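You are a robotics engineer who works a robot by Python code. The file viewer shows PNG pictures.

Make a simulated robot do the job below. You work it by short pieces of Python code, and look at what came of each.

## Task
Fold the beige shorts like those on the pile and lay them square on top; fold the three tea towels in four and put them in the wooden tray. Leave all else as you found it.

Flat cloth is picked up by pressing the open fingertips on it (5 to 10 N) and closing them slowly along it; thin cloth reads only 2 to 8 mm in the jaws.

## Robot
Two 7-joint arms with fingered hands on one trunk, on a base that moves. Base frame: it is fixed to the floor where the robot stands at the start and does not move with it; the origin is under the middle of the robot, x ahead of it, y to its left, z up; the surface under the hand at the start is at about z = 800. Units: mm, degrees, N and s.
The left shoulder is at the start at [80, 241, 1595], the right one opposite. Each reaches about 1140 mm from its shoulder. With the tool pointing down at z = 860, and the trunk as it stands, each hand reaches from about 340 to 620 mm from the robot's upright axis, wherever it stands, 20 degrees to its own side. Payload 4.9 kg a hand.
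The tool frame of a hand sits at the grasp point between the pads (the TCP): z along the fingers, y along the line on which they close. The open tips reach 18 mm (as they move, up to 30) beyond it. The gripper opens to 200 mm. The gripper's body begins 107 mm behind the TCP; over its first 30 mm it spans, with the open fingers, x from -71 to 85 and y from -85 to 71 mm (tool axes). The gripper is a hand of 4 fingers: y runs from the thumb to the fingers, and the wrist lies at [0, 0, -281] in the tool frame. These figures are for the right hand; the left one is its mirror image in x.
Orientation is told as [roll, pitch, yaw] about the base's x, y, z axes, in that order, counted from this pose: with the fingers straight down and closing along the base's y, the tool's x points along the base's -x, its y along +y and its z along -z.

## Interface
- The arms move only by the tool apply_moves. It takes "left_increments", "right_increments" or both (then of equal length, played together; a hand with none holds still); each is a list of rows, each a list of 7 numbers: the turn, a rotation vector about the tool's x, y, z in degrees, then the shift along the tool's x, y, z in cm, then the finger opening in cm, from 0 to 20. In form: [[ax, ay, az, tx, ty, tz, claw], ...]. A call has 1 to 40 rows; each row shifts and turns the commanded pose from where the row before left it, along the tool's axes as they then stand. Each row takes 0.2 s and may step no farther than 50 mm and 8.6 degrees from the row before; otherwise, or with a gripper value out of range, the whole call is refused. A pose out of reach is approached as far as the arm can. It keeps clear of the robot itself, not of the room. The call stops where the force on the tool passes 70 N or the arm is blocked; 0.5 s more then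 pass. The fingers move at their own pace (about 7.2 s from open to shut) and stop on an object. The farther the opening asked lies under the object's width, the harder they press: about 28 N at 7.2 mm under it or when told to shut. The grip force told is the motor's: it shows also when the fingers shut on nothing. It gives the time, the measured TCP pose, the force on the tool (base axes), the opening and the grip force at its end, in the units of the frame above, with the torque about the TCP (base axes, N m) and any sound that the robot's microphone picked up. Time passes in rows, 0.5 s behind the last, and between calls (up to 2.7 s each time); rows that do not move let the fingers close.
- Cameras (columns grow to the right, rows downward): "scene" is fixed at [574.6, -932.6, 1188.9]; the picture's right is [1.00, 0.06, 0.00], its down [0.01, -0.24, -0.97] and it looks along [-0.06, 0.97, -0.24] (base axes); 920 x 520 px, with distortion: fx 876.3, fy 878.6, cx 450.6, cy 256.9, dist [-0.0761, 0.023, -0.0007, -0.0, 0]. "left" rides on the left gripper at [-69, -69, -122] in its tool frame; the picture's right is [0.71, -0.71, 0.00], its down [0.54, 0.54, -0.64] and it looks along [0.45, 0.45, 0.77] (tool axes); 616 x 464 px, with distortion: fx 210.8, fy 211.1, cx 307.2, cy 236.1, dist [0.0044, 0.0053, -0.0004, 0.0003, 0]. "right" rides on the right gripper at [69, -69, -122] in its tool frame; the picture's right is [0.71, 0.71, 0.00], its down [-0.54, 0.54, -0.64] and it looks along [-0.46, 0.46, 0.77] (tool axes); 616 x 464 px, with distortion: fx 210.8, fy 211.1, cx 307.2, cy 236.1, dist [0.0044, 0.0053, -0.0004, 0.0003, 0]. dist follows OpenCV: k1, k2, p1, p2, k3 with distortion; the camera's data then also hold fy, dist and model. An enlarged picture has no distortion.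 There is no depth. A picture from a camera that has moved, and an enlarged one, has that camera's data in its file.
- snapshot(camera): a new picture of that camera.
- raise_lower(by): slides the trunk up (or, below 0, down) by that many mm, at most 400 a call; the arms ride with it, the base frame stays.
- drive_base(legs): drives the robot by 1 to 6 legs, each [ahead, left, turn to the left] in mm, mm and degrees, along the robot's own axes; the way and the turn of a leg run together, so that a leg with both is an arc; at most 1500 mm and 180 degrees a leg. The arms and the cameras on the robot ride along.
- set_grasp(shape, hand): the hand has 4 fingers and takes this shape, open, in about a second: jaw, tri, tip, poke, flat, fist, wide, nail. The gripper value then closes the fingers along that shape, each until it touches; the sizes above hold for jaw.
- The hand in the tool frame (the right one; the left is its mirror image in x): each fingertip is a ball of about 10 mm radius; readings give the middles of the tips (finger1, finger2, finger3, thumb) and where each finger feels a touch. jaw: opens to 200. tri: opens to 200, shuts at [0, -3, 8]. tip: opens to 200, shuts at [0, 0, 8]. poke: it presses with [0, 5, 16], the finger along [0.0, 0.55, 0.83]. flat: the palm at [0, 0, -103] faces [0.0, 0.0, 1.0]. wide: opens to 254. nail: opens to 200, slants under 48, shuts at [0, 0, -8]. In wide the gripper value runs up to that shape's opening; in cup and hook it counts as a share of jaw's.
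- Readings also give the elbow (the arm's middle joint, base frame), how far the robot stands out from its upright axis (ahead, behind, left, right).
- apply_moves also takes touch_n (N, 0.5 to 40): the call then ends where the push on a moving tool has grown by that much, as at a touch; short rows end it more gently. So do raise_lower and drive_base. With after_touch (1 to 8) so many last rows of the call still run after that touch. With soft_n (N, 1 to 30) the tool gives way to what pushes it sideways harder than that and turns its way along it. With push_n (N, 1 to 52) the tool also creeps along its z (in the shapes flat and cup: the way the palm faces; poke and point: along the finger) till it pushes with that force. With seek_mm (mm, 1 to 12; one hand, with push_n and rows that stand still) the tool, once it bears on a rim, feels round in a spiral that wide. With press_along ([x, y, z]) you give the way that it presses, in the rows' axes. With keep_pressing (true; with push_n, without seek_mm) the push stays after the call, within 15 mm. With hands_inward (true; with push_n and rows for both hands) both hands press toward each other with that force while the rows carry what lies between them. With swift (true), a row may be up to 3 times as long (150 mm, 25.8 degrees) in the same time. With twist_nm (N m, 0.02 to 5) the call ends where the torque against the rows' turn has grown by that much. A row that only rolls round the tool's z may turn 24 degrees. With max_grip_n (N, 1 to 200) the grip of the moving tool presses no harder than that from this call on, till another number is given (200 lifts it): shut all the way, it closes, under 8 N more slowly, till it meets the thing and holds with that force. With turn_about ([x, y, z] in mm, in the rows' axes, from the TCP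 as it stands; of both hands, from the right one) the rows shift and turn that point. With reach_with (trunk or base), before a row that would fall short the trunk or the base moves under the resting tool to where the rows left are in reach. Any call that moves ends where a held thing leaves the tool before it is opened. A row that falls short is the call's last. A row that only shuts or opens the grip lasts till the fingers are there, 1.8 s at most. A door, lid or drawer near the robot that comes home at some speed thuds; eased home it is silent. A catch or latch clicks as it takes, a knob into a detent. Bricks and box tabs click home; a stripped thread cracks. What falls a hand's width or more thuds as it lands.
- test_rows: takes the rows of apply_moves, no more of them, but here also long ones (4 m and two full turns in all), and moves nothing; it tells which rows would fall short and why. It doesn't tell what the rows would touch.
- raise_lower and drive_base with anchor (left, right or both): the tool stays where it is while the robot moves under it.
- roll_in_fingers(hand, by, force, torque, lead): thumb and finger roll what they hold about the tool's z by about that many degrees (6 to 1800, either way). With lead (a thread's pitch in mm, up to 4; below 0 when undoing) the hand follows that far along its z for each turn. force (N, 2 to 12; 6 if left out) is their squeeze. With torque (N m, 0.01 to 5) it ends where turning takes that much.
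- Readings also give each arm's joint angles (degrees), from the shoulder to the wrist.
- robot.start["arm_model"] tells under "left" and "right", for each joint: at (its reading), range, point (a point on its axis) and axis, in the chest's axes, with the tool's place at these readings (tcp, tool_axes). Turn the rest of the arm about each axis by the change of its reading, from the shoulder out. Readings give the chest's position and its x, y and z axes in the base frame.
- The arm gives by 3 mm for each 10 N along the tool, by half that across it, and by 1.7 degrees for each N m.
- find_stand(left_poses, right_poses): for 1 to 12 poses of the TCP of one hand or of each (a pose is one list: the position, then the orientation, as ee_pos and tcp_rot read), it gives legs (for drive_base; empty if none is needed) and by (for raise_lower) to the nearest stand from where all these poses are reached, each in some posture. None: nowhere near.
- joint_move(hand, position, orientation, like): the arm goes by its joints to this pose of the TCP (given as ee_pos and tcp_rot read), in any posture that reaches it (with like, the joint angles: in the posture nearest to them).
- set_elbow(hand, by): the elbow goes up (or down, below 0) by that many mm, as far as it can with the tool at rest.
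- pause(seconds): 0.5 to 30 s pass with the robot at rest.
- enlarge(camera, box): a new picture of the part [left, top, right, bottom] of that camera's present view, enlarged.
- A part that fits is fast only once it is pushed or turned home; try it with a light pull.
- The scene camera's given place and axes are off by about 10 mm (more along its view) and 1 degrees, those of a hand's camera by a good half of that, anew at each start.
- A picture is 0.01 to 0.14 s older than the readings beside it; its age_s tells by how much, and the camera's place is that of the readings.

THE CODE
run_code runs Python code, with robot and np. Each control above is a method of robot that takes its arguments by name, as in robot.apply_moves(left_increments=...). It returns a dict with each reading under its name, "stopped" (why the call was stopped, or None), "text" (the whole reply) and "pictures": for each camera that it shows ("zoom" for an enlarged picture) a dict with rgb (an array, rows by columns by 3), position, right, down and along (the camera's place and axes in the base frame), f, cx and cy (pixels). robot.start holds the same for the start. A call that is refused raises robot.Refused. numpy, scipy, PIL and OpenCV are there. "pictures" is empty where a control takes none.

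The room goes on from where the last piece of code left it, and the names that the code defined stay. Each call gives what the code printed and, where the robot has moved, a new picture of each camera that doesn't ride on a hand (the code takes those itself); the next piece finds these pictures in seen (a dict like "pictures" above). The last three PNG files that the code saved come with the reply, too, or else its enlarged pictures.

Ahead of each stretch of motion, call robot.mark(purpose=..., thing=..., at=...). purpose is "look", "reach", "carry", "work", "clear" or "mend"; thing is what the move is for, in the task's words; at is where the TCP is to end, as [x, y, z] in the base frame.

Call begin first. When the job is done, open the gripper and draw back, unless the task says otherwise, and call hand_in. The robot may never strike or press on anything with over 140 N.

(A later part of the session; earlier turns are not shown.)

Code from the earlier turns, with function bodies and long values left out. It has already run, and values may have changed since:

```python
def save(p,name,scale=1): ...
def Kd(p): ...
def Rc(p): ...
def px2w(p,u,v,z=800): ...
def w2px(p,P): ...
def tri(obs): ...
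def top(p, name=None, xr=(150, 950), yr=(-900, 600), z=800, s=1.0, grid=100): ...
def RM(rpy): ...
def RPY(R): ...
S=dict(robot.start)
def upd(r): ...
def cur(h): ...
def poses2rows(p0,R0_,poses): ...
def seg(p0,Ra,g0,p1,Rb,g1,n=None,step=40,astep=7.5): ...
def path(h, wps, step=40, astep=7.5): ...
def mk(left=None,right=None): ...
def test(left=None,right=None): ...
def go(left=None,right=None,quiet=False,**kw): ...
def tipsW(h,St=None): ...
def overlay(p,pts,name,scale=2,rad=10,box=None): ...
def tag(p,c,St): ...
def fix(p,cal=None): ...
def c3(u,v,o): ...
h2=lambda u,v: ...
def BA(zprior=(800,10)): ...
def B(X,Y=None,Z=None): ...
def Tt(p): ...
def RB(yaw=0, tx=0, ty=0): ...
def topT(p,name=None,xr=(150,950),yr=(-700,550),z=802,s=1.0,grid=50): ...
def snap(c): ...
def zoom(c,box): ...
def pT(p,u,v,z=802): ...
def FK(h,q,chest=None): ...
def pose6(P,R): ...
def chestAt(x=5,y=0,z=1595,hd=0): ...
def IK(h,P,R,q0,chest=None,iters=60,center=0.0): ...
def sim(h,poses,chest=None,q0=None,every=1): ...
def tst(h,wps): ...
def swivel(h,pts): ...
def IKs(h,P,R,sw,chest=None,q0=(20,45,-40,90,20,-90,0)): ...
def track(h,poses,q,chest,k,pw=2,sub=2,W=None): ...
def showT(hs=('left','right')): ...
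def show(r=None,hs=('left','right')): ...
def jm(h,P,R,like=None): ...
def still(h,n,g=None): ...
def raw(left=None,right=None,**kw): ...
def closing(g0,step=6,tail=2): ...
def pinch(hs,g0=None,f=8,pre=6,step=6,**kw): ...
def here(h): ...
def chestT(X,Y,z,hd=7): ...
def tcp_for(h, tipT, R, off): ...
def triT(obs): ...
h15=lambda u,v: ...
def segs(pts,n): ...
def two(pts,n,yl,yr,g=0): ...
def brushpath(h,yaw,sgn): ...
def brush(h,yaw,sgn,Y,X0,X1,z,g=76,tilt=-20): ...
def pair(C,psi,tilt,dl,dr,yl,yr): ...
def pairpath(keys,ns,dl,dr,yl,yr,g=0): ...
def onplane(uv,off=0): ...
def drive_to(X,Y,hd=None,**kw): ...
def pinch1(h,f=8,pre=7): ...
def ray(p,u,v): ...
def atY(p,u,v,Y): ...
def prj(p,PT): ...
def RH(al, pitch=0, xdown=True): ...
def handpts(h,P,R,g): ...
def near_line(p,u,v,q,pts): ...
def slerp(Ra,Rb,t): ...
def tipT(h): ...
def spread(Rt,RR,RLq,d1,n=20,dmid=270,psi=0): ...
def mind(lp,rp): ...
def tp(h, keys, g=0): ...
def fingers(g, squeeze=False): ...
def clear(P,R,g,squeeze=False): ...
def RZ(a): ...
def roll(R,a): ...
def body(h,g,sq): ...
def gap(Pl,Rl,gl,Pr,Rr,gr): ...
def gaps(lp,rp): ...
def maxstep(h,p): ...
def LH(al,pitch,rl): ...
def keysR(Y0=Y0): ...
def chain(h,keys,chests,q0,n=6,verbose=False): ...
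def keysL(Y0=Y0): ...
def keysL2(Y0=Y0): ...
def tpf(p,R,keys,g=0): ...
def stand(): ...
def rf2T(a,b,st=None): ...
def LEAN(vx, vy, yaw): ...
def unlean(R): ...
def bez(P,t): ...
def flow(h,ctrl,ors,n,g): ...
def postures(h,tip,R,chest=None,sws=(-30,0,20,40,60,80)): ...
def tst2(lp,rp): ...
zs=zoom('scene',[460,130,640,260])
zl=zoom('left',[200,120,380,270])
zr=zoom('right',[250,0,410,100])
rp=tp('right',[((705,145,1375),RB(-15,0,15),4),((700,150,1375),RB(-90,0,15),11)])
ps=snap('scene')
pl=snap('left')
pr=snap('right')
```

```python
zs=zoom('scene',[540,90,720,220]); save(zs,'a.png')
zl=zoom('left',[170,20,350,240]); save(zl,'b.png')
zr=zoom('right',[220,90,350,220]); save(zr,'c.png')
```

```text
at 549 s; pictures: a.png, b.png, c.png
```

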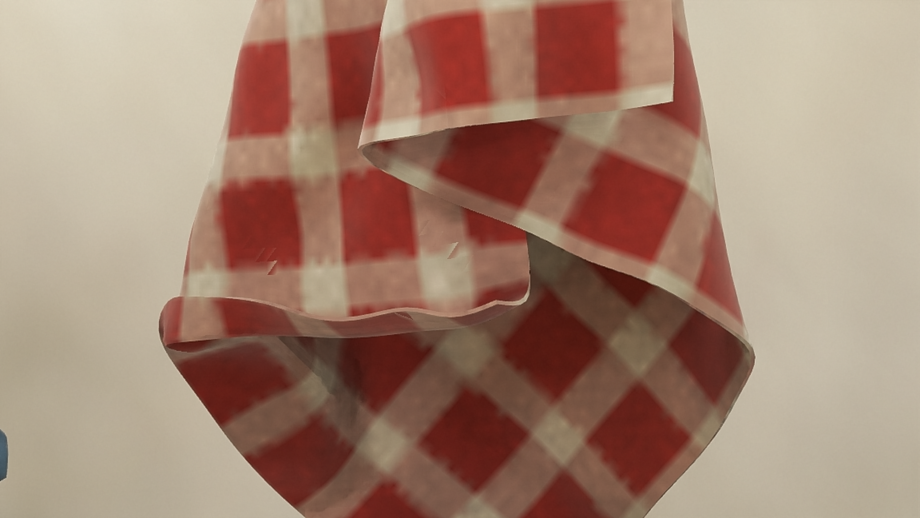

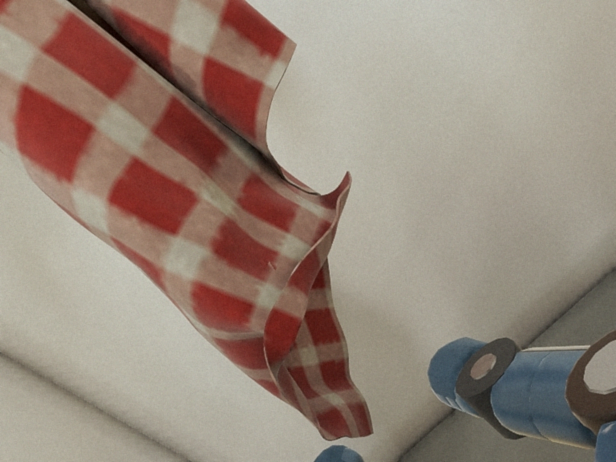

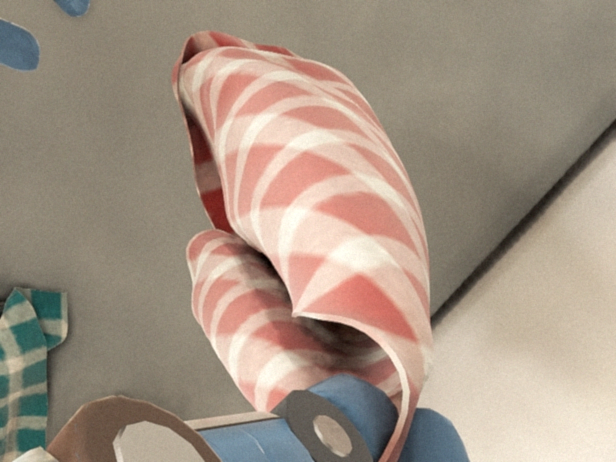

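```python
rp=flow('right',[(700,110,1310)],[np.array([0,45,-176])],14,0)
print(maxstep('right',rp),tst2(None,rp)); sim('right',rp,every=4)
for al in (10,20,30,40):
    print(al);postures('left',(670,90,1065),RH(al,0),sws=(-45,-20,0,30))
print(swivel('left',FK('left',S['left_joint angles'])[2]))
# final poses at the laying stand
for ch,tip,R in [(1720,(425,0,1220),RB(-175,0,15)),(1560,(425,230,985),RB(-175,0,5)),(1560,(425,20,836),RB(-175,0,35))]:
    print(tip);postures('right',tip,R,chestT(-190,-190,ch,25),sws=(20,45,70))
```

```text
(6, np.float64(6.5)) ['every row is in reach']
right [ 700.  143. 1383.] err 0 0 q [ 35.  73. -82.  97.  75. -83.  91.] elbT [ 627. -343. 1591.]
right [ 700.  130. 1363.] err 0 0 q [ 41.  65. -81. 102.  71. -78. 112.] elbT [ 601. -386. 1536.]
right [ 700.  117. 1344.] err 0 0 q [ 48.  56. -79. 105.  67. -74. 130.] elbT [ 559. -418. 1475.]
right [ 700.  105. 1324.] err 0 0 q [ 54.  46. -78. 106.  66. -71. 145.] elbT [ 505. -434. 1415.]
right [ 700.  102. 1318.] err 0 0 q [ 56.  44. -78. 106.  66. -70. 149.] elbT [ 490. -436. 1401.]
10
 sw -45 -45 [ 72. -23. -70.  66. -36.  30.  99.] [  49.  -34. 1302.]
 sw -20 -20 [ 61. -10. -81.  66.  10.  27.  70.] [  26.   46. 1278.]
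 sw 0 0 [-40.  -0.   2.  66.  45.  32.  50.] [  30.  114. 1271.]
 sw 30 30 [  40.   16. -103.   66.   79.   47.   38.] [  73.  207. 1285.]
20
 sw -45 -45 [-106.   23.  102.   62.   -3.   32.   70.] [  57.  -37. 1304.]
 sw -45 -45 [ 74. -23. -78.  62.  -3.  32.  70.] [  57.  -37. 1304.]
 sw -20 -20 [-107.   11.   80.   62.   37.   36.   47.] [  44.   38. 1281.]
 sw -20 -20 [  73.  -11. -100.   62.   37.   36.   47.] [  44.   38. 1281.]
 sw 0 0 [-44.   3.  -0.  62.  62.  44.  37.] [  55.  101. 1275.]
 sw 0 -4 [ 107.   -4. -147.   62.   58.   43.   38.] [  51.   89. 1275.]
 sw 30 30 [ 21.  16. -91.  62.  91.  60.  32.] [ 103.  183. 1288.]
 sw 30 -4 [ 107.   -4. -147.   62.   58.   42.   38.] [  50.   90. 1275.]
30
 sw -45 -45 [ 81. -24. -90.  55.  19.  42.  51.] [  82.  -40. 1310.]
 sw -45 -45 [-99.  24.  90.  55.  19.  42.  51.] [  82.  -40. 1310.]
 sw -20 -20 [  91.  -13. -122.   55.   50.   49.   37.] [  77.   26. 1289.]
 sw -20 -20 [-89.  13.  58.  55.  50.  49.  37.] [  77.   26. 1289.]
 sw 0 -9 [ 107.  -10. -147.   55.   62.   53.   34.] [  82.   55. 1284.]
 sw 0 0 [-48.   9.  -0.  55.  72.  57.  31.] [  91.   80. 1283.]
 sw 30 -9 [ 107.  -10. -147.   56.   62.   53.   33.] [  81.   56. 1284.]
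 sw 30 30 [ -0.  18. -74.  55.  99.  71.  30.] [ 139.  148. 1296.]
40
 sw -45 -45 [  93.  -27. -105.   45.   31.   55.   43.] [ 126.  -42. 1323.]
 sw -45 -45 [-87.  27.  75.  45.  31.  55.  43.] [ 126.  -42. 1323.]
 sw -20 -20 [ 106.  -19. -140.   45.   58.   62.   34.] [ 125.   10. 1306.]
 sw -20 -20 [-74.  19.  40.  45.  58.  62.  34.] [ 125.   10. 1306.]
 sw 0 -18 [ 107.  -18. -142.   45.   60.   62.   34.] [ 124.   14. 1304.]
 sw 0 0 [-51.  16.  -0.  45.  78.  69.  31.] [ 139.   51. 1301.]
 sw 30 30 [-21.  22. -56.  45. 105.  81.  32.] [ 178.  101. 1311.]
-50.16897684070521
(425, 0, 1220)
 sw 20 20 [  31.   24.  -51.  107.   31. -109.  142.] [ 189. -366. 1324.]
 sw 20 -31 [-59.  31.  66. 107. 164. 114. -82.] [  44. -134. 1348.]
 sw 20 20 [  31.   24.  -51.  107. -149.  109.  -38.] [ 189. -366. 1324.]
 sw 45 45 [ 46.  42. -79. 107.  49. -95. 158.] [ 277. -447. 1393.]
 sw 45 -31 [-59.  31.  66. 107. 164. 115. -82.] [  45. -134. 1348.]
 sw 45 45 [  46.   42.  -79.  107. -131.   95.  -22.] [ 277. -447. 1393.]
 sw 70 70 [ 47.  61. -96. 107.  62. -78. 170.] [ 355. -485. 1501.]
 sw 70 70 [  47.   61.  -96.  107. -118.   78.  -10.] [ 355. -485. 1501.]
(425, 230, 985)
 sw 20 20 [-13.  42. -28.  60.  21. -94. 148.] [ 224. -158. 1254.]
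 sw 20 -21 [-42.  42.  30.  60. 164.  95. -53.] [ 124.  -81. 1255.]
 sw 45 45 [ -1.  50. -59.  60.  43. -87. 159.] [ 285. -186. 1293.]
 sw 45 -21 [-42.  42.  30.  60. 164.  95. -53.] [ 124.  -81. 1255.]
 sw 70 70 [  4.  62. -83.  60.  63. -77. 167.] [ 333. -193. 1354.]
 sw 70 -21 [-42.  42.  29.  60. 164.  95. -53.] [ 125.  -81. 1255.]
(425, 20, 836)
 sw 20 20 [ 57.  15. -74.  83.  43. -66. 119.] [ 107. -408. 1131.]
 sw 20 20 [  57.   15.  -74.   83. -137.   66.  -61.] [ 107. -408. 1131.]
 sw 45 45 [ 61.  31. -97.  84.  54. -53. 132.] [ 186. -472. 1174.]
 sw 45 45 [  61.   31.  -97.   83. -126.   53.  -48.] [ 186. -472. 1174.]
 sw 70 70 [  55.   46. -111.   84.   64.  -38.  145.] [ 270. -496. 1241.]
 sw 70 70 [  55.   46. -111.   83. -116.   38.  -35.] [ 270. -496. 1241.]
at 549 s; pictures: scene
```

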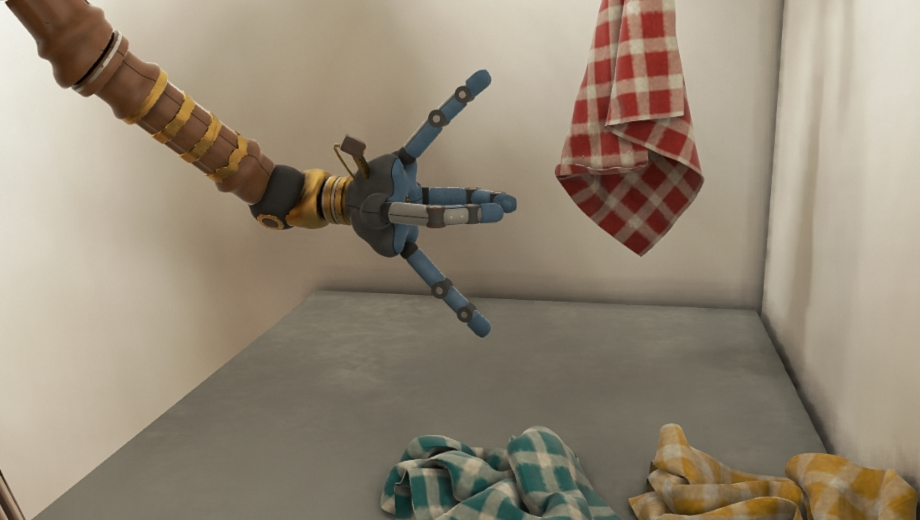

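```python
rp=flow('right',[(705,125,1320)],[np.array([0,55,-190])],18,0)
t_=tst2(None,rp);print(t_)
if t_==['every row is in reach']:
    robot.mark(purpose="mend",thing="red tea towel",at=list(B(705,125,1320)))
    go(None,rp,quiet=True); showT(['right'])
```

```text
['every row is in reach']
t 552.5 stopped: None baseT [  19.7 -130.3] 25.3 chest z 1718.0
  right [ 705.4  114.1 1326.5] [-54.8  -8.1 174.4] F [-2.4, -0.6, 0.3] w 0.0 gf 27.9 elb [ 453. -427. 1368.] q [ 58.  37. -75. 105.  70. -65. 154.]
at 553 s; pictures: scene
```

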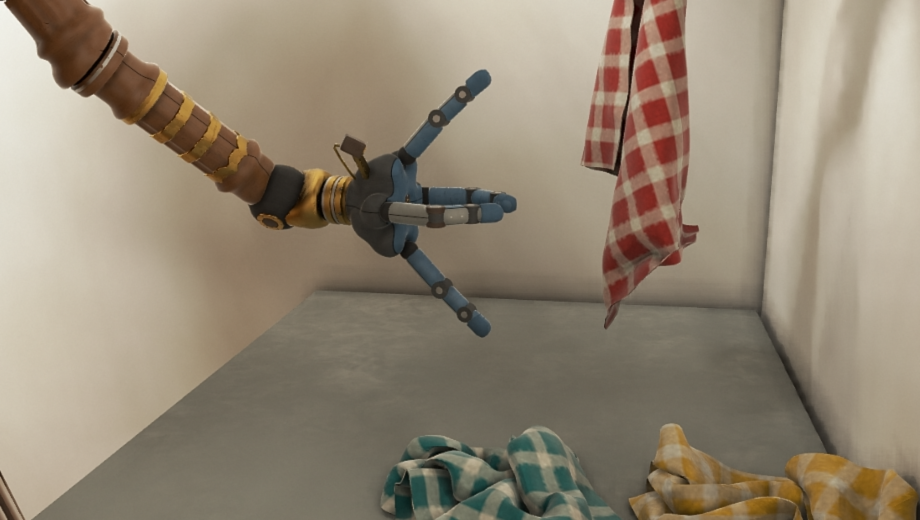

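```python
ps=snap('scene'); save(ps,'a.png'); pl=snap('left'); save(pl,'b.png'); pr=snap('right'); save(pr,'c.png')
```

```text
at 554 s; pictures: a.png, b.png, c.png
```

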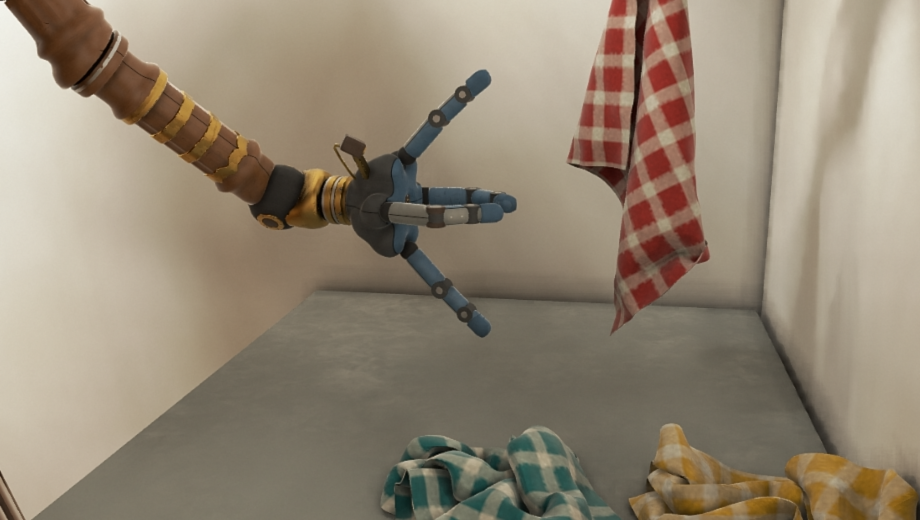

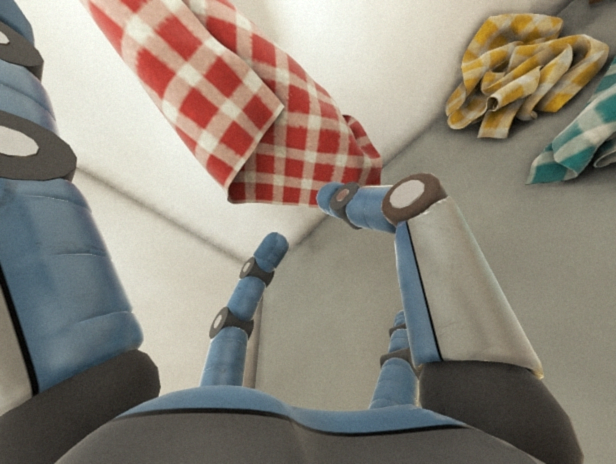

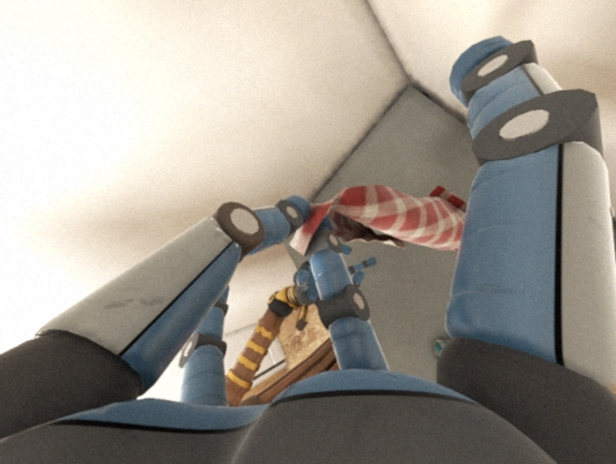

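```python
zs=zoom('scene',[520,0,760,345]); save(zs,'a.png')
zl=zoom('left',[150,10,410,220]); save(zl,'b.png')
zr=zoom('right',[280,150,480,280]); save(zr,'c.png')
```

```text
at 557 s; pictures: a.png, b.png, c.png
```

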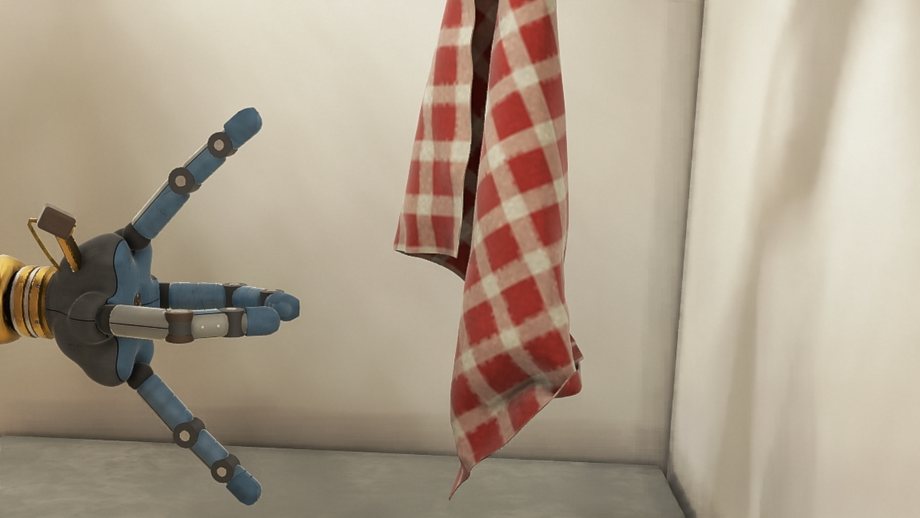

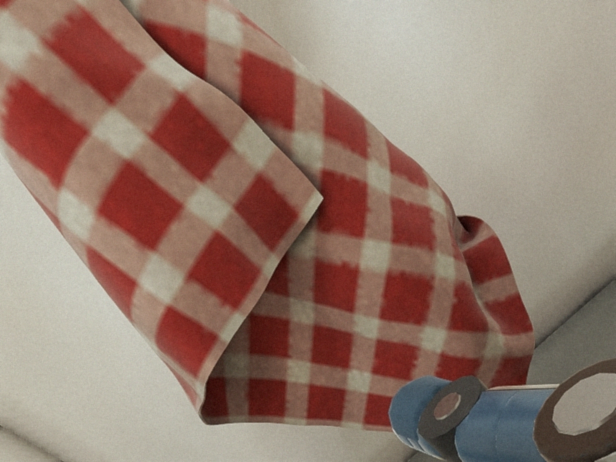

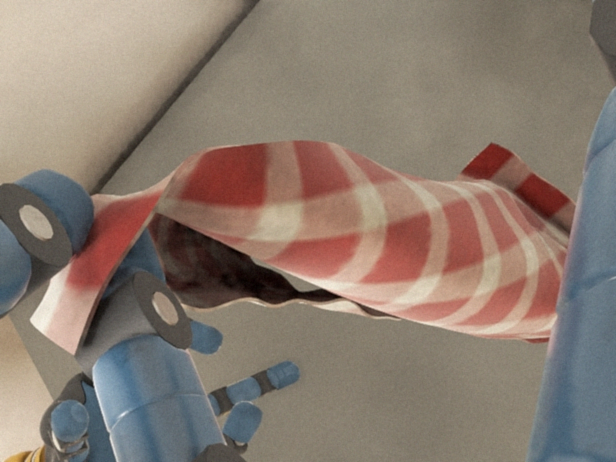

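```python
print('C',triT([(zs,457,254),(zl,323,198)]))
print('ridge',triT([(zs,394,249),(zl,200,400)]),triT([(zs,394,249),(zl,215,370)]))
print('A?',triT([(zs,583,357),(zr,497,143)]),triT([(zs,581,385),(zr,497,143)]))
print('Aridge',triT([(zs,581,390),(zl,470,217)]))
hp=tipT('right')
for z in (960,980,1000): print(z,pT(zr,497,143,z).round(),pT(zr,460,177,z).round(),pT(zr,575,205,z).round())
for Y in (50,100,150): print(atY(zs,449,500,Y).round(), prj(zl,atY(zs,449,500,Y)))
print(hp)
pr=snap('right'); zr2=zoom('right',[400,150,520,240]); save(zr2,'c.png')
zs2=zoom('scene',[590,200,740,340]); save(zs2,'a.png')
```

```text
C (array([ 687.,   99., 1061.]), array([0.4, 0.4]))
ridge (array([ 638.,  203., 1049.]), array([0.7, 0.7])) (array([ 639.,  186., 1052.]), array([0.2, 0.2]))
A? (array([779., 163., 976.]), array([5.4, 5.4])) (array([779., 169., 952.]), array([5.7, 5.7]))
Aridge (array([771.,  38., 980.]), array([0.6, 0.6]))
960 [773. 168. 960.] [746. 166. 960.] [777. 111. 960.]
980 [773. 163. 980.] [747. 161. 980.] [777. 108. 980.]
1000 [ 774.  158. 1000.] [ 748.  156. 1000.] [ 777.  105. 1000.]
[688.  50. 894.] [577.8 356.2]
[688. 100. 877.] [526.6 427.8]
[688. 150. 860.] [482.9 489. ]
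[ 705.3  124.  1319.7]
at 557 s; pictures: c.png, a.png
```

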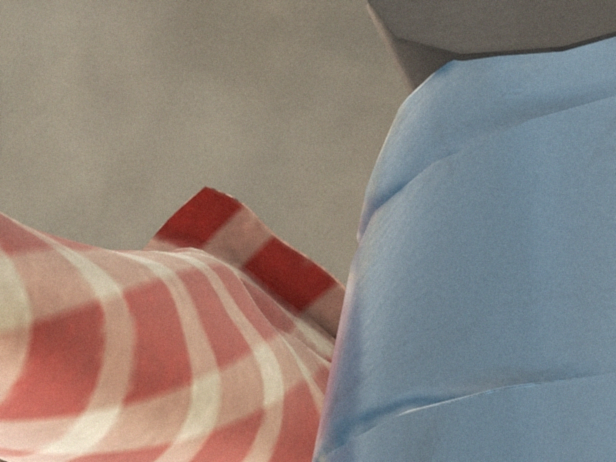

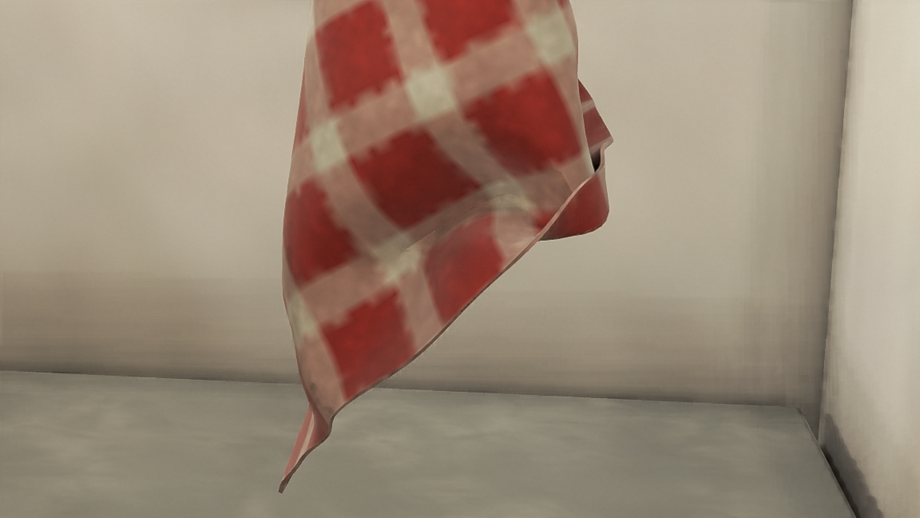

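```python
ov=np.array([50*np.cos(np.radians(145)),50*np.sin(np.radians(145)),-135])
rp=flow('right',[(690,118,1335),(615,110,1345)],[np.array([-22,56,-162]),ov],18,0)
lp=tp('left',[((480,215,1020),RH(-25,0),10,50),((480,215,1020),RH(-25,0),8,50)])
print(maxstep('right',rp),tst2(lp,rp),min(gaps(lp,rp))); sim('right',rp,every=6); sim('left',lp[:10],every=5)
for i in (5,11,17): print(Tt(rp[i][0]-281*rp[i][1][:,2]).round(), Tt(rp[i][0]+rp[i][1]@np.array([80,-80,-135])).round())
```

```text
(8, np.float64(36.9)) ['right hand would fall short: row 2, 3, 4, 5, 6, 7, 8, 9, 10, 11, 12, 13, 14 (row 2: joint 6, 7 at its end (1 is at the shoulder); short by 3.0 mm and 8.0 degrees; another posture of the arm reaches the last pose; with reach_with the robot looks for a place from which the rows are in reach)'] 174
right [ 704.  113. 1328.] err 0 0 q [-13.  20.  21. 103.  47. -99. 170.] elbT [ 352. -211. 1310.]
right [ 687.  110. 1338.] err 208 56 q [ -18.  106.  145.  135.  -58. -101.  164.] elbT [ 532.  -28. 1806.]
right [ 658.  107. 1347.] err 576 60 q [103.  64. 145. 145. -87. -68. 170.] elbT [ 255. -696. 1489.]
right [ 623.  105. 1353.] err 502 71 q [ 105.   20.  145.  145.  -68. -101.  170.] elbT [ 195. -434. 1285.]
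left [ 536.  156. 1007.] err 0 0 q [ 77. -22. -44.  66.  92. -65. -43.] elbT [  47.  -11. 1293.]
left [ 499.  191. 1014.] err 0 0 q [ 73. -16. -40.  68.  89. -74. -36.] elbT [  29.   33. 1280.]
left [ 469.  220. 1020.] err 0 0 q [ 72. -11. -38.  66.  87. -81. -32.] elbT [  21.   73. 1273.]
[ 751. -110. 1499.] [ 622.  -44. 1386.]
[ 783.  -79. 1518.] [ 702.   87. 1516.]
[ 799.  -19. 1533.] [ 726.  145. 1489.]
at 557 s; pictures: scene
```

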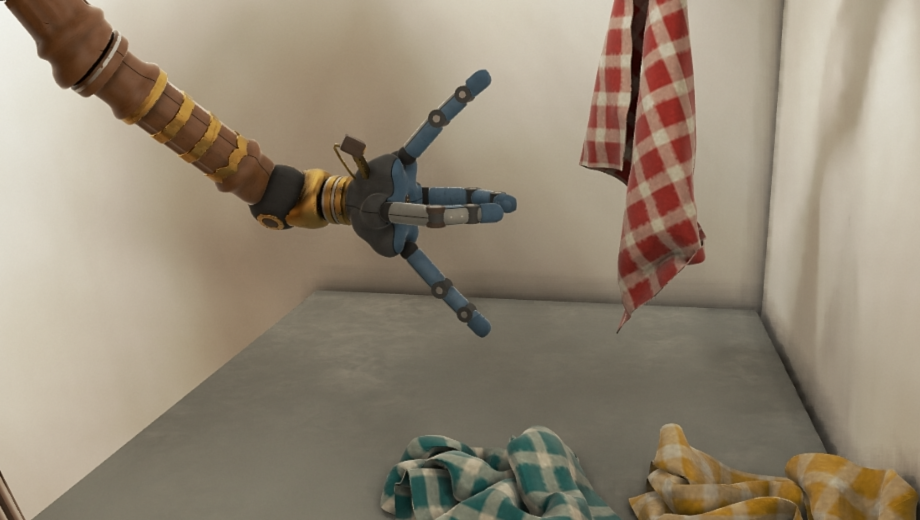

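```python
ov=np.array([50*np.cos(np.radians(145)),50*np.sin(np.radians(145)),225])
rp=flow('right',[(690,118,1335),(615,110,1345)],[np.array([-22,56,198]),ov],18,0)
print(maxstep('right',rp),tst2(lp,rp),min(gaps(lp,rp))); sim('right',rp,every=6)
for i in (5,11,17): print(Tt(rp[i][0]-281*rp[i][1][:,2]).round(), Tt(rp[i][0]+rp[i][1]@np.array([80,-80,-135])).round())
```

```text
(8, np.float64(3.5)) ['every row is in reach'] 178
right [ 704.  113. 1328.] err 0 0 q [ 56.  39. -74. 103.  73. -66. 150.] elbT [ 463. -427. 1375.]
right [ 687.  110. 1338.] err 0 0 q [ 52.  45. -72.  96.  87. -73. 133.] elbT [ 503. -421. 1408.]
right [ 658.  107. 1347.] err 0 0 q [ 45.  51. -71.  90.  96. -83. 121.] elbT [ 542. -398. 1445.]
right [ 623.  105. 1353.] err 0 0 q [ 39.  56. -72.  84. 103. -93. 113.] elbT [ 571. -361. 1476.]
[ 751. -110. 1499.] [ 795.   67. 1472.]
[ 783.  -79. 1518.] [ 771.  102. 1485.]
[ 799.  -19. 1533.] [ 726.  145. 1489.]
at 557 s; pictures: scene
```

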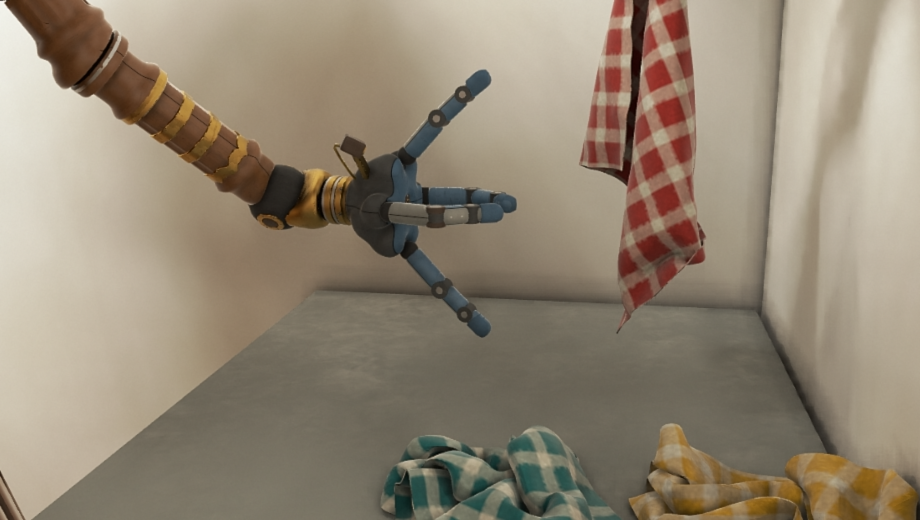

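```python
robot.mark(purpose="reach",thing="red tea towel",at=list(B(480,215,1020)))
go(lp,rp,quiet=True); showT()
```

```text
t 561.1 stopped: None baseT [  19.7 -130.3] 25.3 chest z 1718.0
  left [ 468.5  220.9 1019.2] [ -5.4 -89.7 -19.5] F [-0.4, -2.6, -3.2] w 50.4 gf 0.0 elb [  19.   69. 1273.] q [ 70. -12. -36.  68.  87. -82. -32.]
  right [ 622.5  106.2 1352.1] [ -49.3   -8.  -131.9] F [-0.9, -2.4, 2.9] w 0.0 gf 28.6 elb [ 570. -363. 1474.] q [ 39.  55. -72.  85. 102. -93. 114.]
at 561 s; pictures: scene
```

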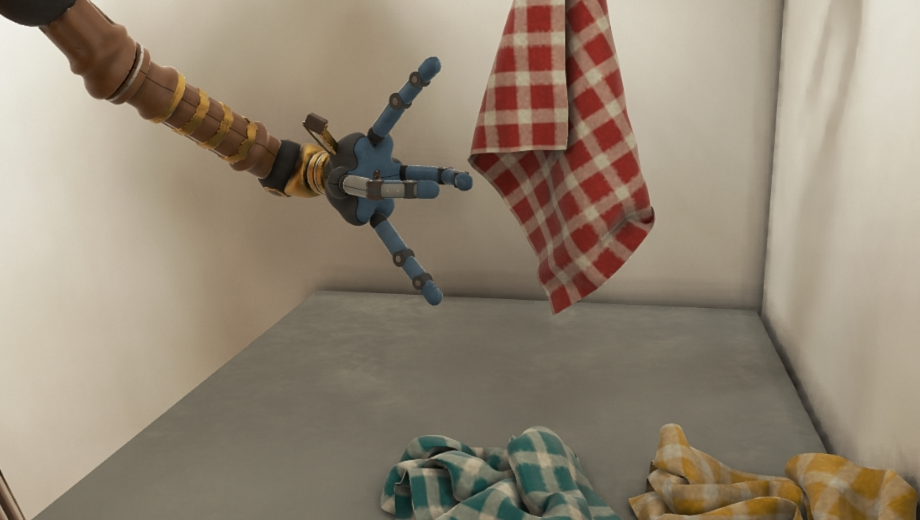

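```python
zs=zoom('scene',[440,110,680,300]); save(zs,'a.png'); pl=snap('left'); save(pl,'b.png'); pr=snap('right'); save(pr,'c.png')
```

```text
at 563 s; pictures: a.png, b.png, c.png
```

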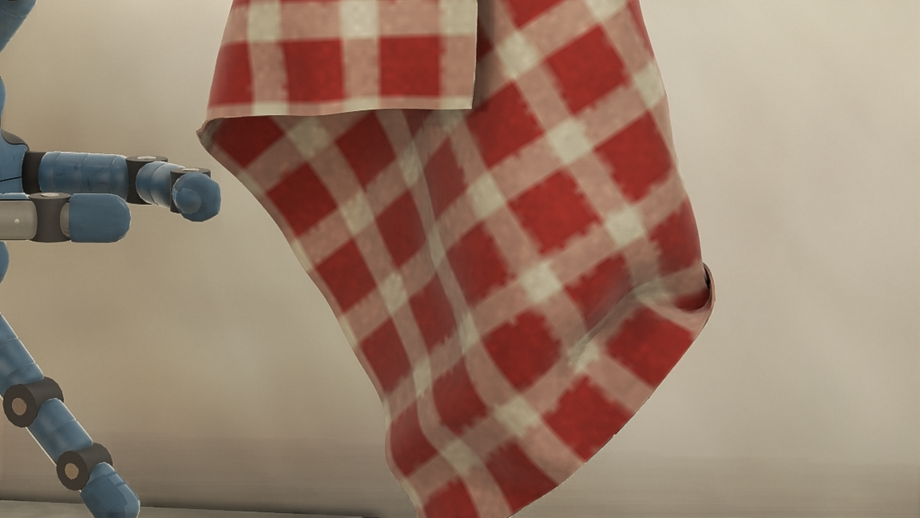

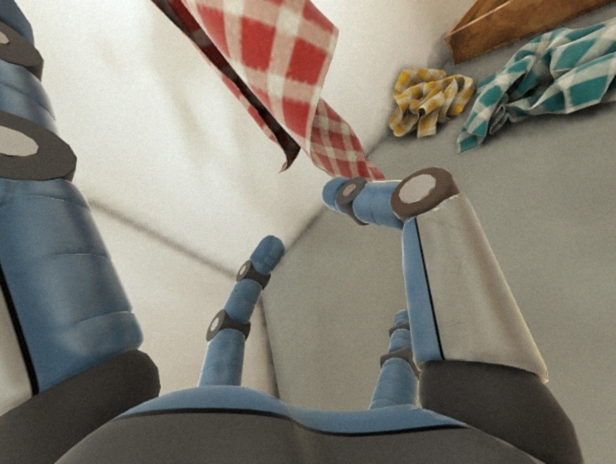

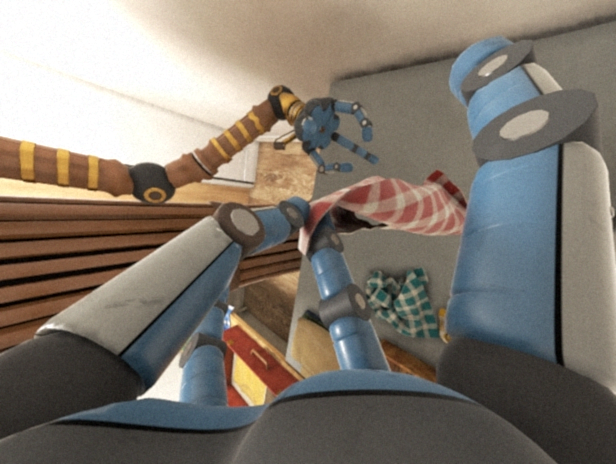

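```python
zl=zoom('left',[200,60,360,190]); save(zl,'a.png')
zr=zoom('right',[370,150,480,240]); save(zr,'b.png')
```

```text
at 565 s; pictures: a.png, b.png
```

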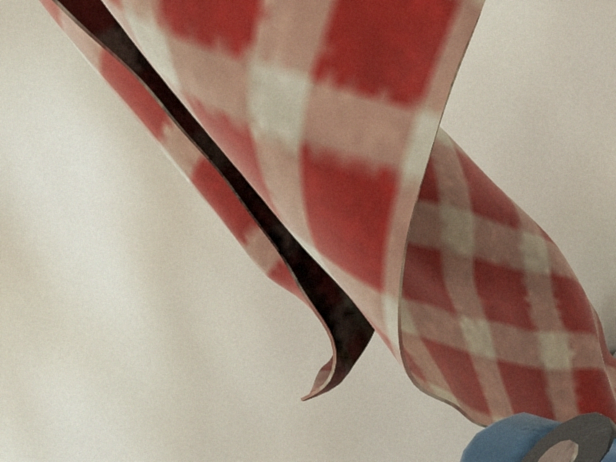

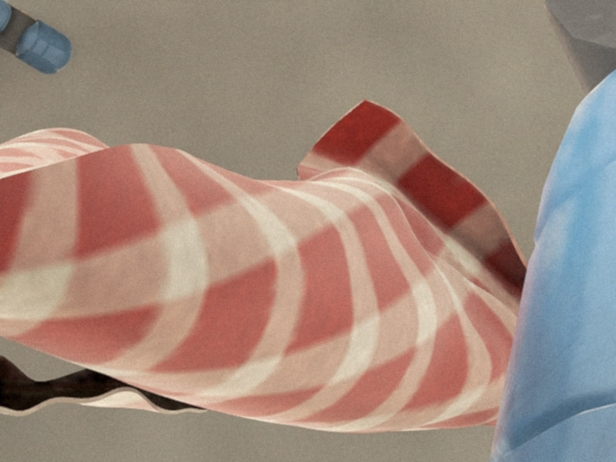

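```python
print('tip',triT([(zl,301,399),(zr,366,100)]))
print('bend',triT([(zl,334,368),(zr,299,168)]))
print('Cridge',triT([(zl,402,360),(zs,198,133)]))
print('lip on',pT(zr,405,122,1003).round(),pT(zr,470,185,1003).round(),pT(zr,525,262,1003).round())
print('bend on',pT(zr,360,165,1003).round(),pT(zr,440,222,1003).round(),pT(zr,520,300,1003).round())
b=triT([(zl,334,368),(zr,299,168)])[0]
for uv in [(325,330),(290,265),(220,170),(150,100)]:
    print(uv,atY(zl,*uv,b[1]).round(), atY(zl,*uv,b[1]-10).round())
for Y in (130,145,160,175): print(atY(zs,255,190,Y).round(),atY(zs,300,260,Y).round())
print(tipT('right'),tipT('left'))
```

```text
tip (array([ 635.,  194., 1025.]), array([0.6, 0.6]))
bend (array([ 621.,  173., 1025.]), array([3.8, 3.8]))
Cridge (array([ 500.,  181., 1049.]), array([9.7, 9.7]))
lip on [ 645.  191. 1003.] [ 670.  172. 1003.] [ 692.  149. 1003.]
bend on [ 636.  175. 1003.] [ 665.  159. 1003.] [ 694.  137. 1003.]
(325, 330) [ 593.  173. 1041.] [ 668.  163. 1028.]
(290, 265) [ 549.  173. 1065.] [ 611.  163. 1060.]
(220, 170) [ 524.  173. 1090.] [ 579.  163. 1092.]
(150, 100) [ 525.  173. 1108.] [ 580.  163. 1115.]
[ 536.  130. 1041.] [ 555.  130. 1012.]
[ 534.  145. 1039.] [ 553.  145. 1010.]
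[ 531.  160. 1037.] [ 551.  160. 1007.]
[ 529.  175. 1034.] [ 549.  175. 1004.]
[ 615.   111.4 1344.4] [ 479.4  215.9 1019.1]
at 565 s; pictures: none, as the robot has not moved
```

```python
zl=zoom('left',[200,60,360,190]); save(zl,'a.png')
zr=zoom('right',[370,150,480,240]); save(zr,'b.png')
zs=zoom('scene',[440,110,680,300]); save(zs,'c.png')
ov=np.array([46*np.cos(np.radians(173)),46*np.sin(np.radians(173)),-106])
rp=flow('right',[(595,110,1332)],[ov],10,0)
lp=tp('left',[((490,232,1018),RH(-35,0),10,36)])
print(maxstep('right',rp),tst2(lp,rp),min(gaps(lp,rp))); sim('right',rp,every=9); sim('left',lp,every=9)
print(Tt(rp[-1][0]-281*rp[-1][1][:,2]).round())
```

```text
(2, np.float64(3.0)) ['every row is in reach'] 206
right [ 621.  106. 1351.] err 0 0 q [ 37.  56. -72.  83. 102. -94. 111.] elbT [ 576. -353. 1480.]
right [ 604.  109. 1340.] err 0 0 q [  26.   62.  -74.   71.  104. -106.   90.] elbT [ 599. -276. 1522.]
left [ 470.  223. 1019.] err 0 0 q [ 70. -10. -38.  66.  88. -81. -32.] elbT [  19.   81. 1272.]
left [ 480.  239. 1018.] err 0 0 q [ 65.   2. -47.  57.  97. -82. -32.] elbT [  19.  167. 1272.]
[ 804.   84. 1536.]
at 565 s; pictures: scene, a.png, b.png, c.png
```

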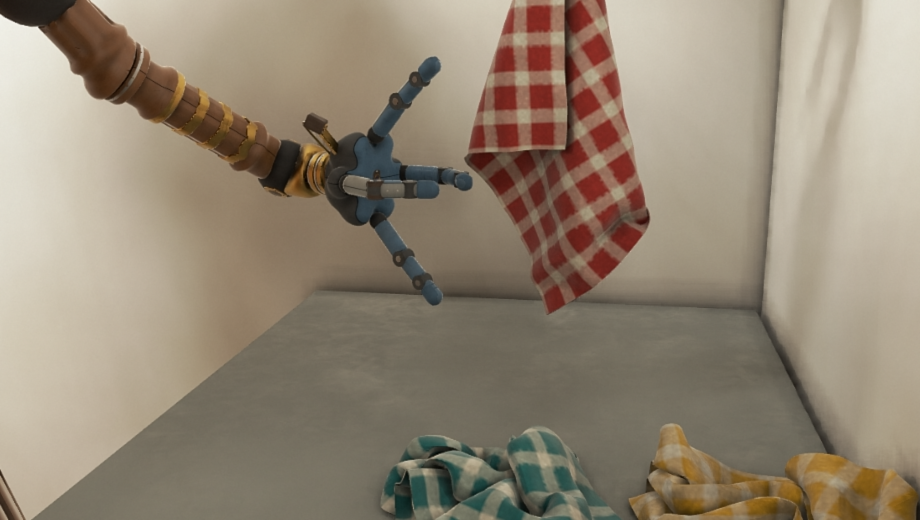

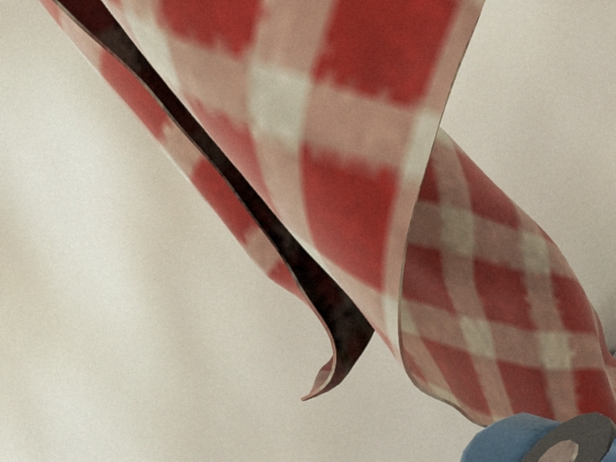

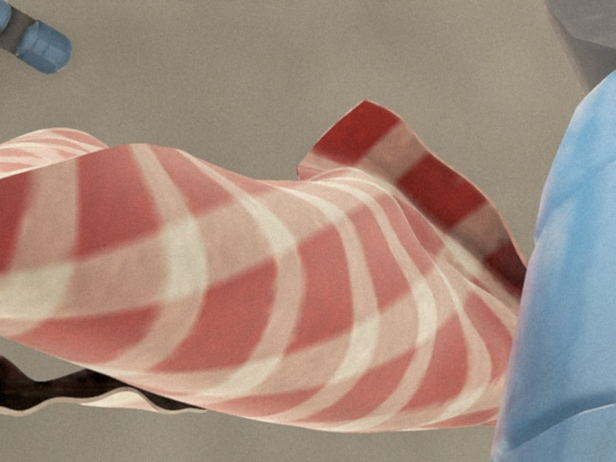

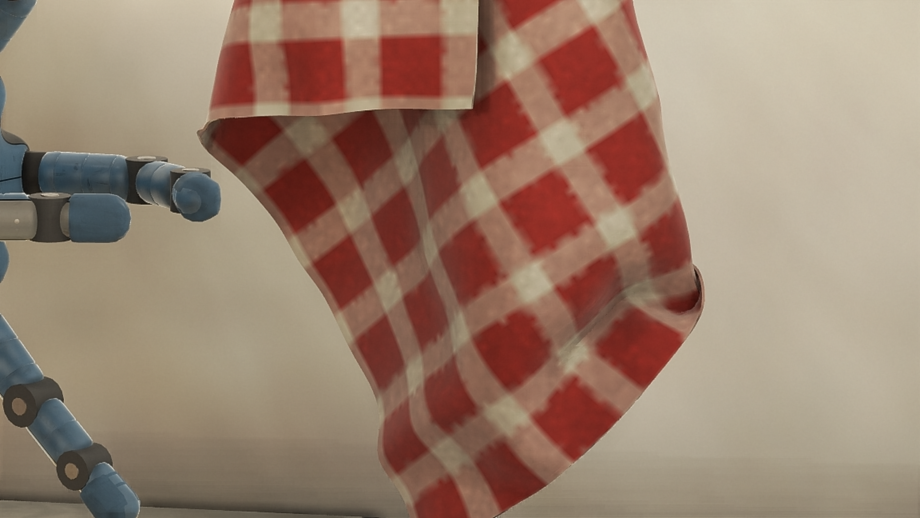

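```python
robot.mark(purpose="reach",thing="red tea towel",at=list(B(490,232,1018)))
go(lp,rp,quiet=True); showT()
```

```text
t 568.4 stopped: None baseT [  19.7 -130.3] 25.3 chest z 1718.9
  left [ 480.9  238.5 1017.7] [-156.5  -89.7  121.7] F [-2.2, -4.0, -1.5] w 37.0 gf 0.1 elb [  18.  162. 1273.] q [ 65.   1. -46.  57.  96. -82. -33.]
  right [ 603.   109.8 1340.6] [ -45.7   -6.3 -103. ] F [0.8, -1.6, 1.6] w 0.0 gf 27.9 elb [ 604. -284. 1534.] q [  27.   64.  -77.   73.  107. -104.   90.]
at 568 s; pictures: scene
```

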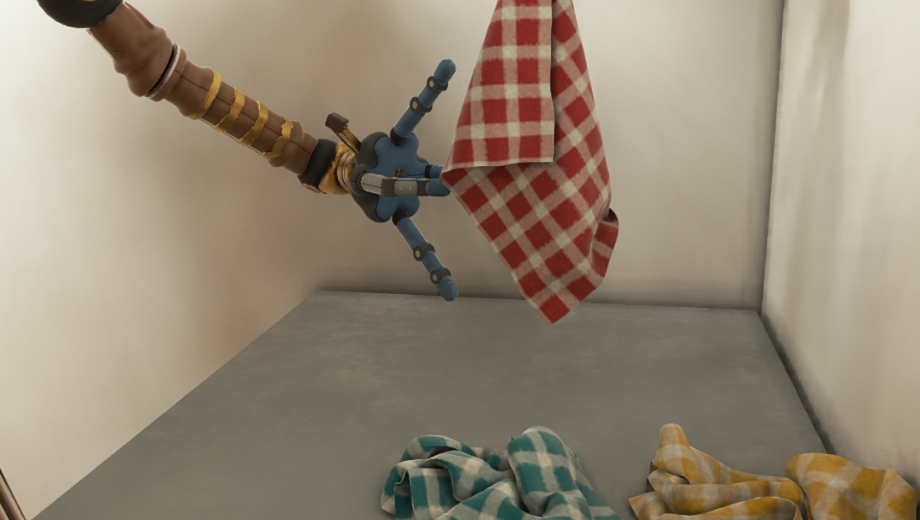

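```python
pl=snap('left'); save(pl,'c.png')
zl=zoom('left',[200,60,400,210]); save(zl,'a.png')
zr=zoom('right',[350,140,480,240]); save(zr,'b.png')
zs=zoom('scene',[400,110,680,300])
```

```text
at 570 s; pictures: c.png, a.png, b.png
```

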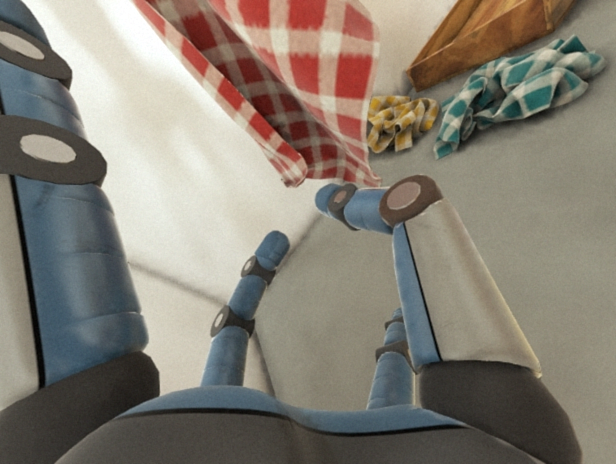

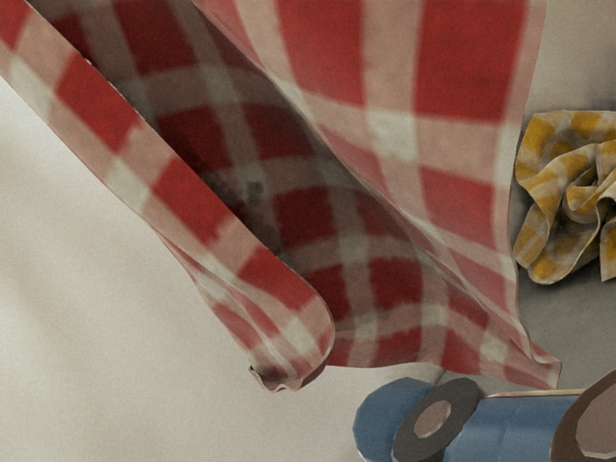

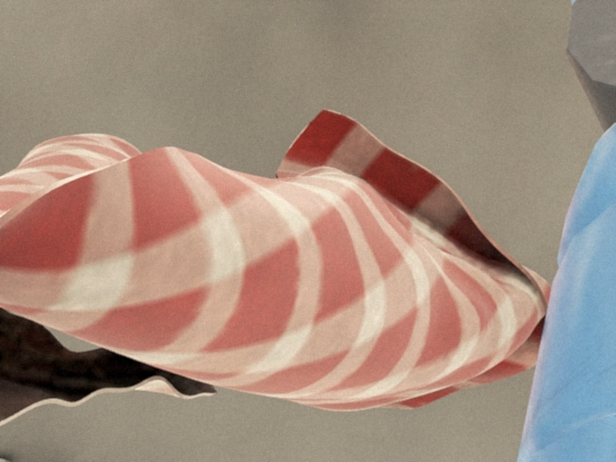

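```python
print('tip',triT([(zl,295,390),(zr,325,110)]))
print('bend',triT([(zl,333,330),(zr,277,175)]))
zl=zoom('left',[200,60,400,210]); save(zl,'a.png')
zr=zoom('right',[350,140,480,240]); save(zr,'b.png')
```

```text
tip (array([ 564.,  193., 1014.]), array([4.2, 4.2]))
bend (array([ 568.,  166., 1015.]), array([4.9, 4.9]))
at 571 s; pictures: a.png, b.png
```

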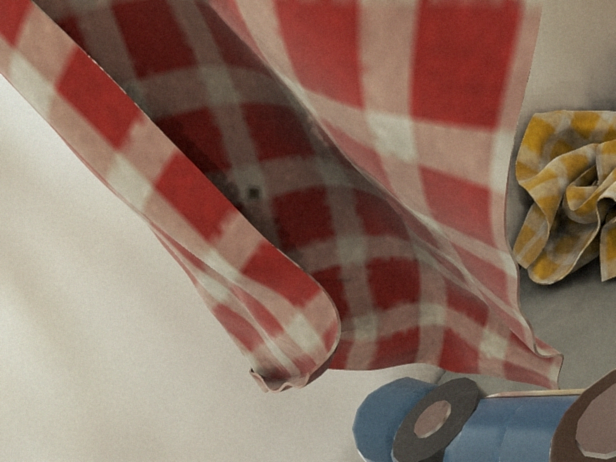

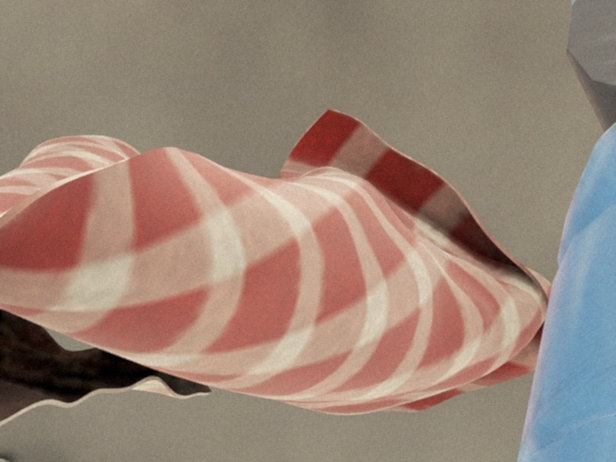

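```python
robot.mark(purpose="reach",thing="red tea towel",at=list(B(590,166,1020)))
QL=LH(-33,0,20)
lp=tp('left',[((546,182,1022),QL,6,44)])
print(tst2(lp,None))
go(lp,None,quiet=True); showT(['left'])
zl2=zoom('left',[200,100,400,250]); save(zl2,'a.png')
zr2=zoom('right',[350,140,480,240]); save(zr2,'b.png')
```

```text
['every row is in reach']
t 573.1 stopped: None baseT [  19.7 -130.3] 25.3 chest z 1718.9
  left [ 535.7  187.4 1022.2] [  90.   -69.9 -123.3] F [0.5, -4.3, -1.6] w 44.7 gf 0.1 elb [  24.  150. 1272.] q [ 58.   1. -49.  59. 102. -71. -53.]
at 573 s; pictures: scene, a.png, b.png
```

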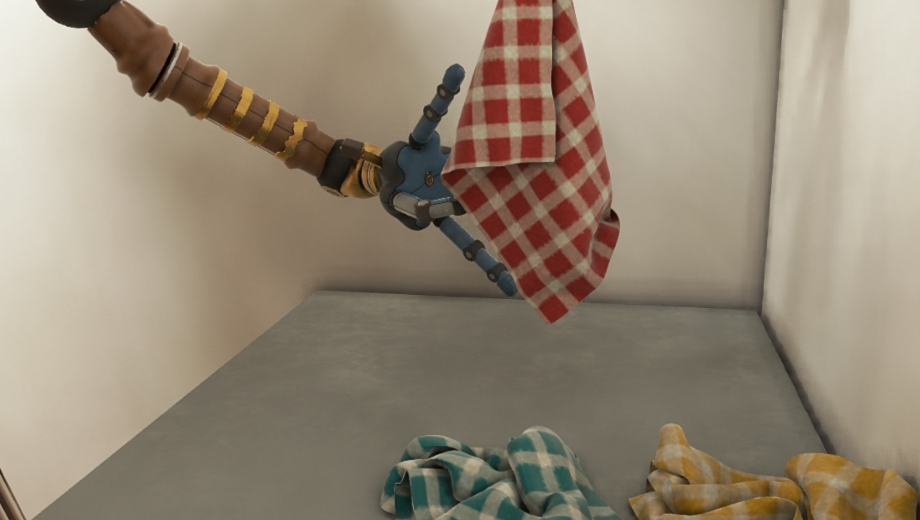

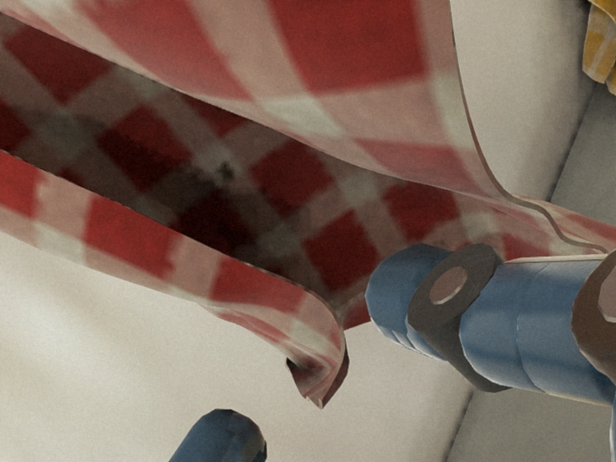

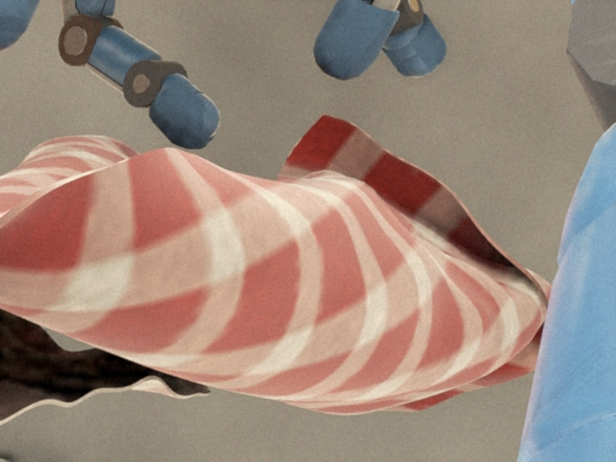

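```python
print('tip',triT([(zl2,321,408),(zr2,326,115)]),triT([(zl,297,388),(zl2,321,408)]))
print('bend',triT([(zl2,342,335),(zr2,278,178)]))
print('edge',triT([(zl,283,252),(zl2,222,258)]))
P,R=cur('left')
for t in S['left_fingertips']:
    w=Tt(P+R@np.array(t));print(w.round(),prj(zr2,w))
for p in [(590,166,1020),(588,170,1018),(592,172,1016)]: print(p,prj(zr2,p),prj(zl2,p))
```

```text
tip (array([ 564.,  190., 1011.]), array([1.3, 1.3])) (array([ 585.,  192., 1007.]), array([0.8, 0.8]))
bend (array([ 568.,  165., 1012.]), array([4.5, 4.5]))
edge (array([ 566.,  163., 1048.]), array([2.9, 2.9]))
[ 499.  152. 1157.] [-0.3 21.5]
[ 558.  208. 1033.] [342.5  50.1]
[553. 234. 888.] [421.1  57.2]
[ 526.  158. 1011.] [197.3 124.4]
(590, 166, 1020) [330.9 198.8] [305.7 314.2]
(588, 170, 1018) [335.4 187.7] [308.3 328.6]
(592, 172, 1016) [348.5 190.1] [309.2 336.4]
at 573 s; pictures: none, as the robot has not moved
```

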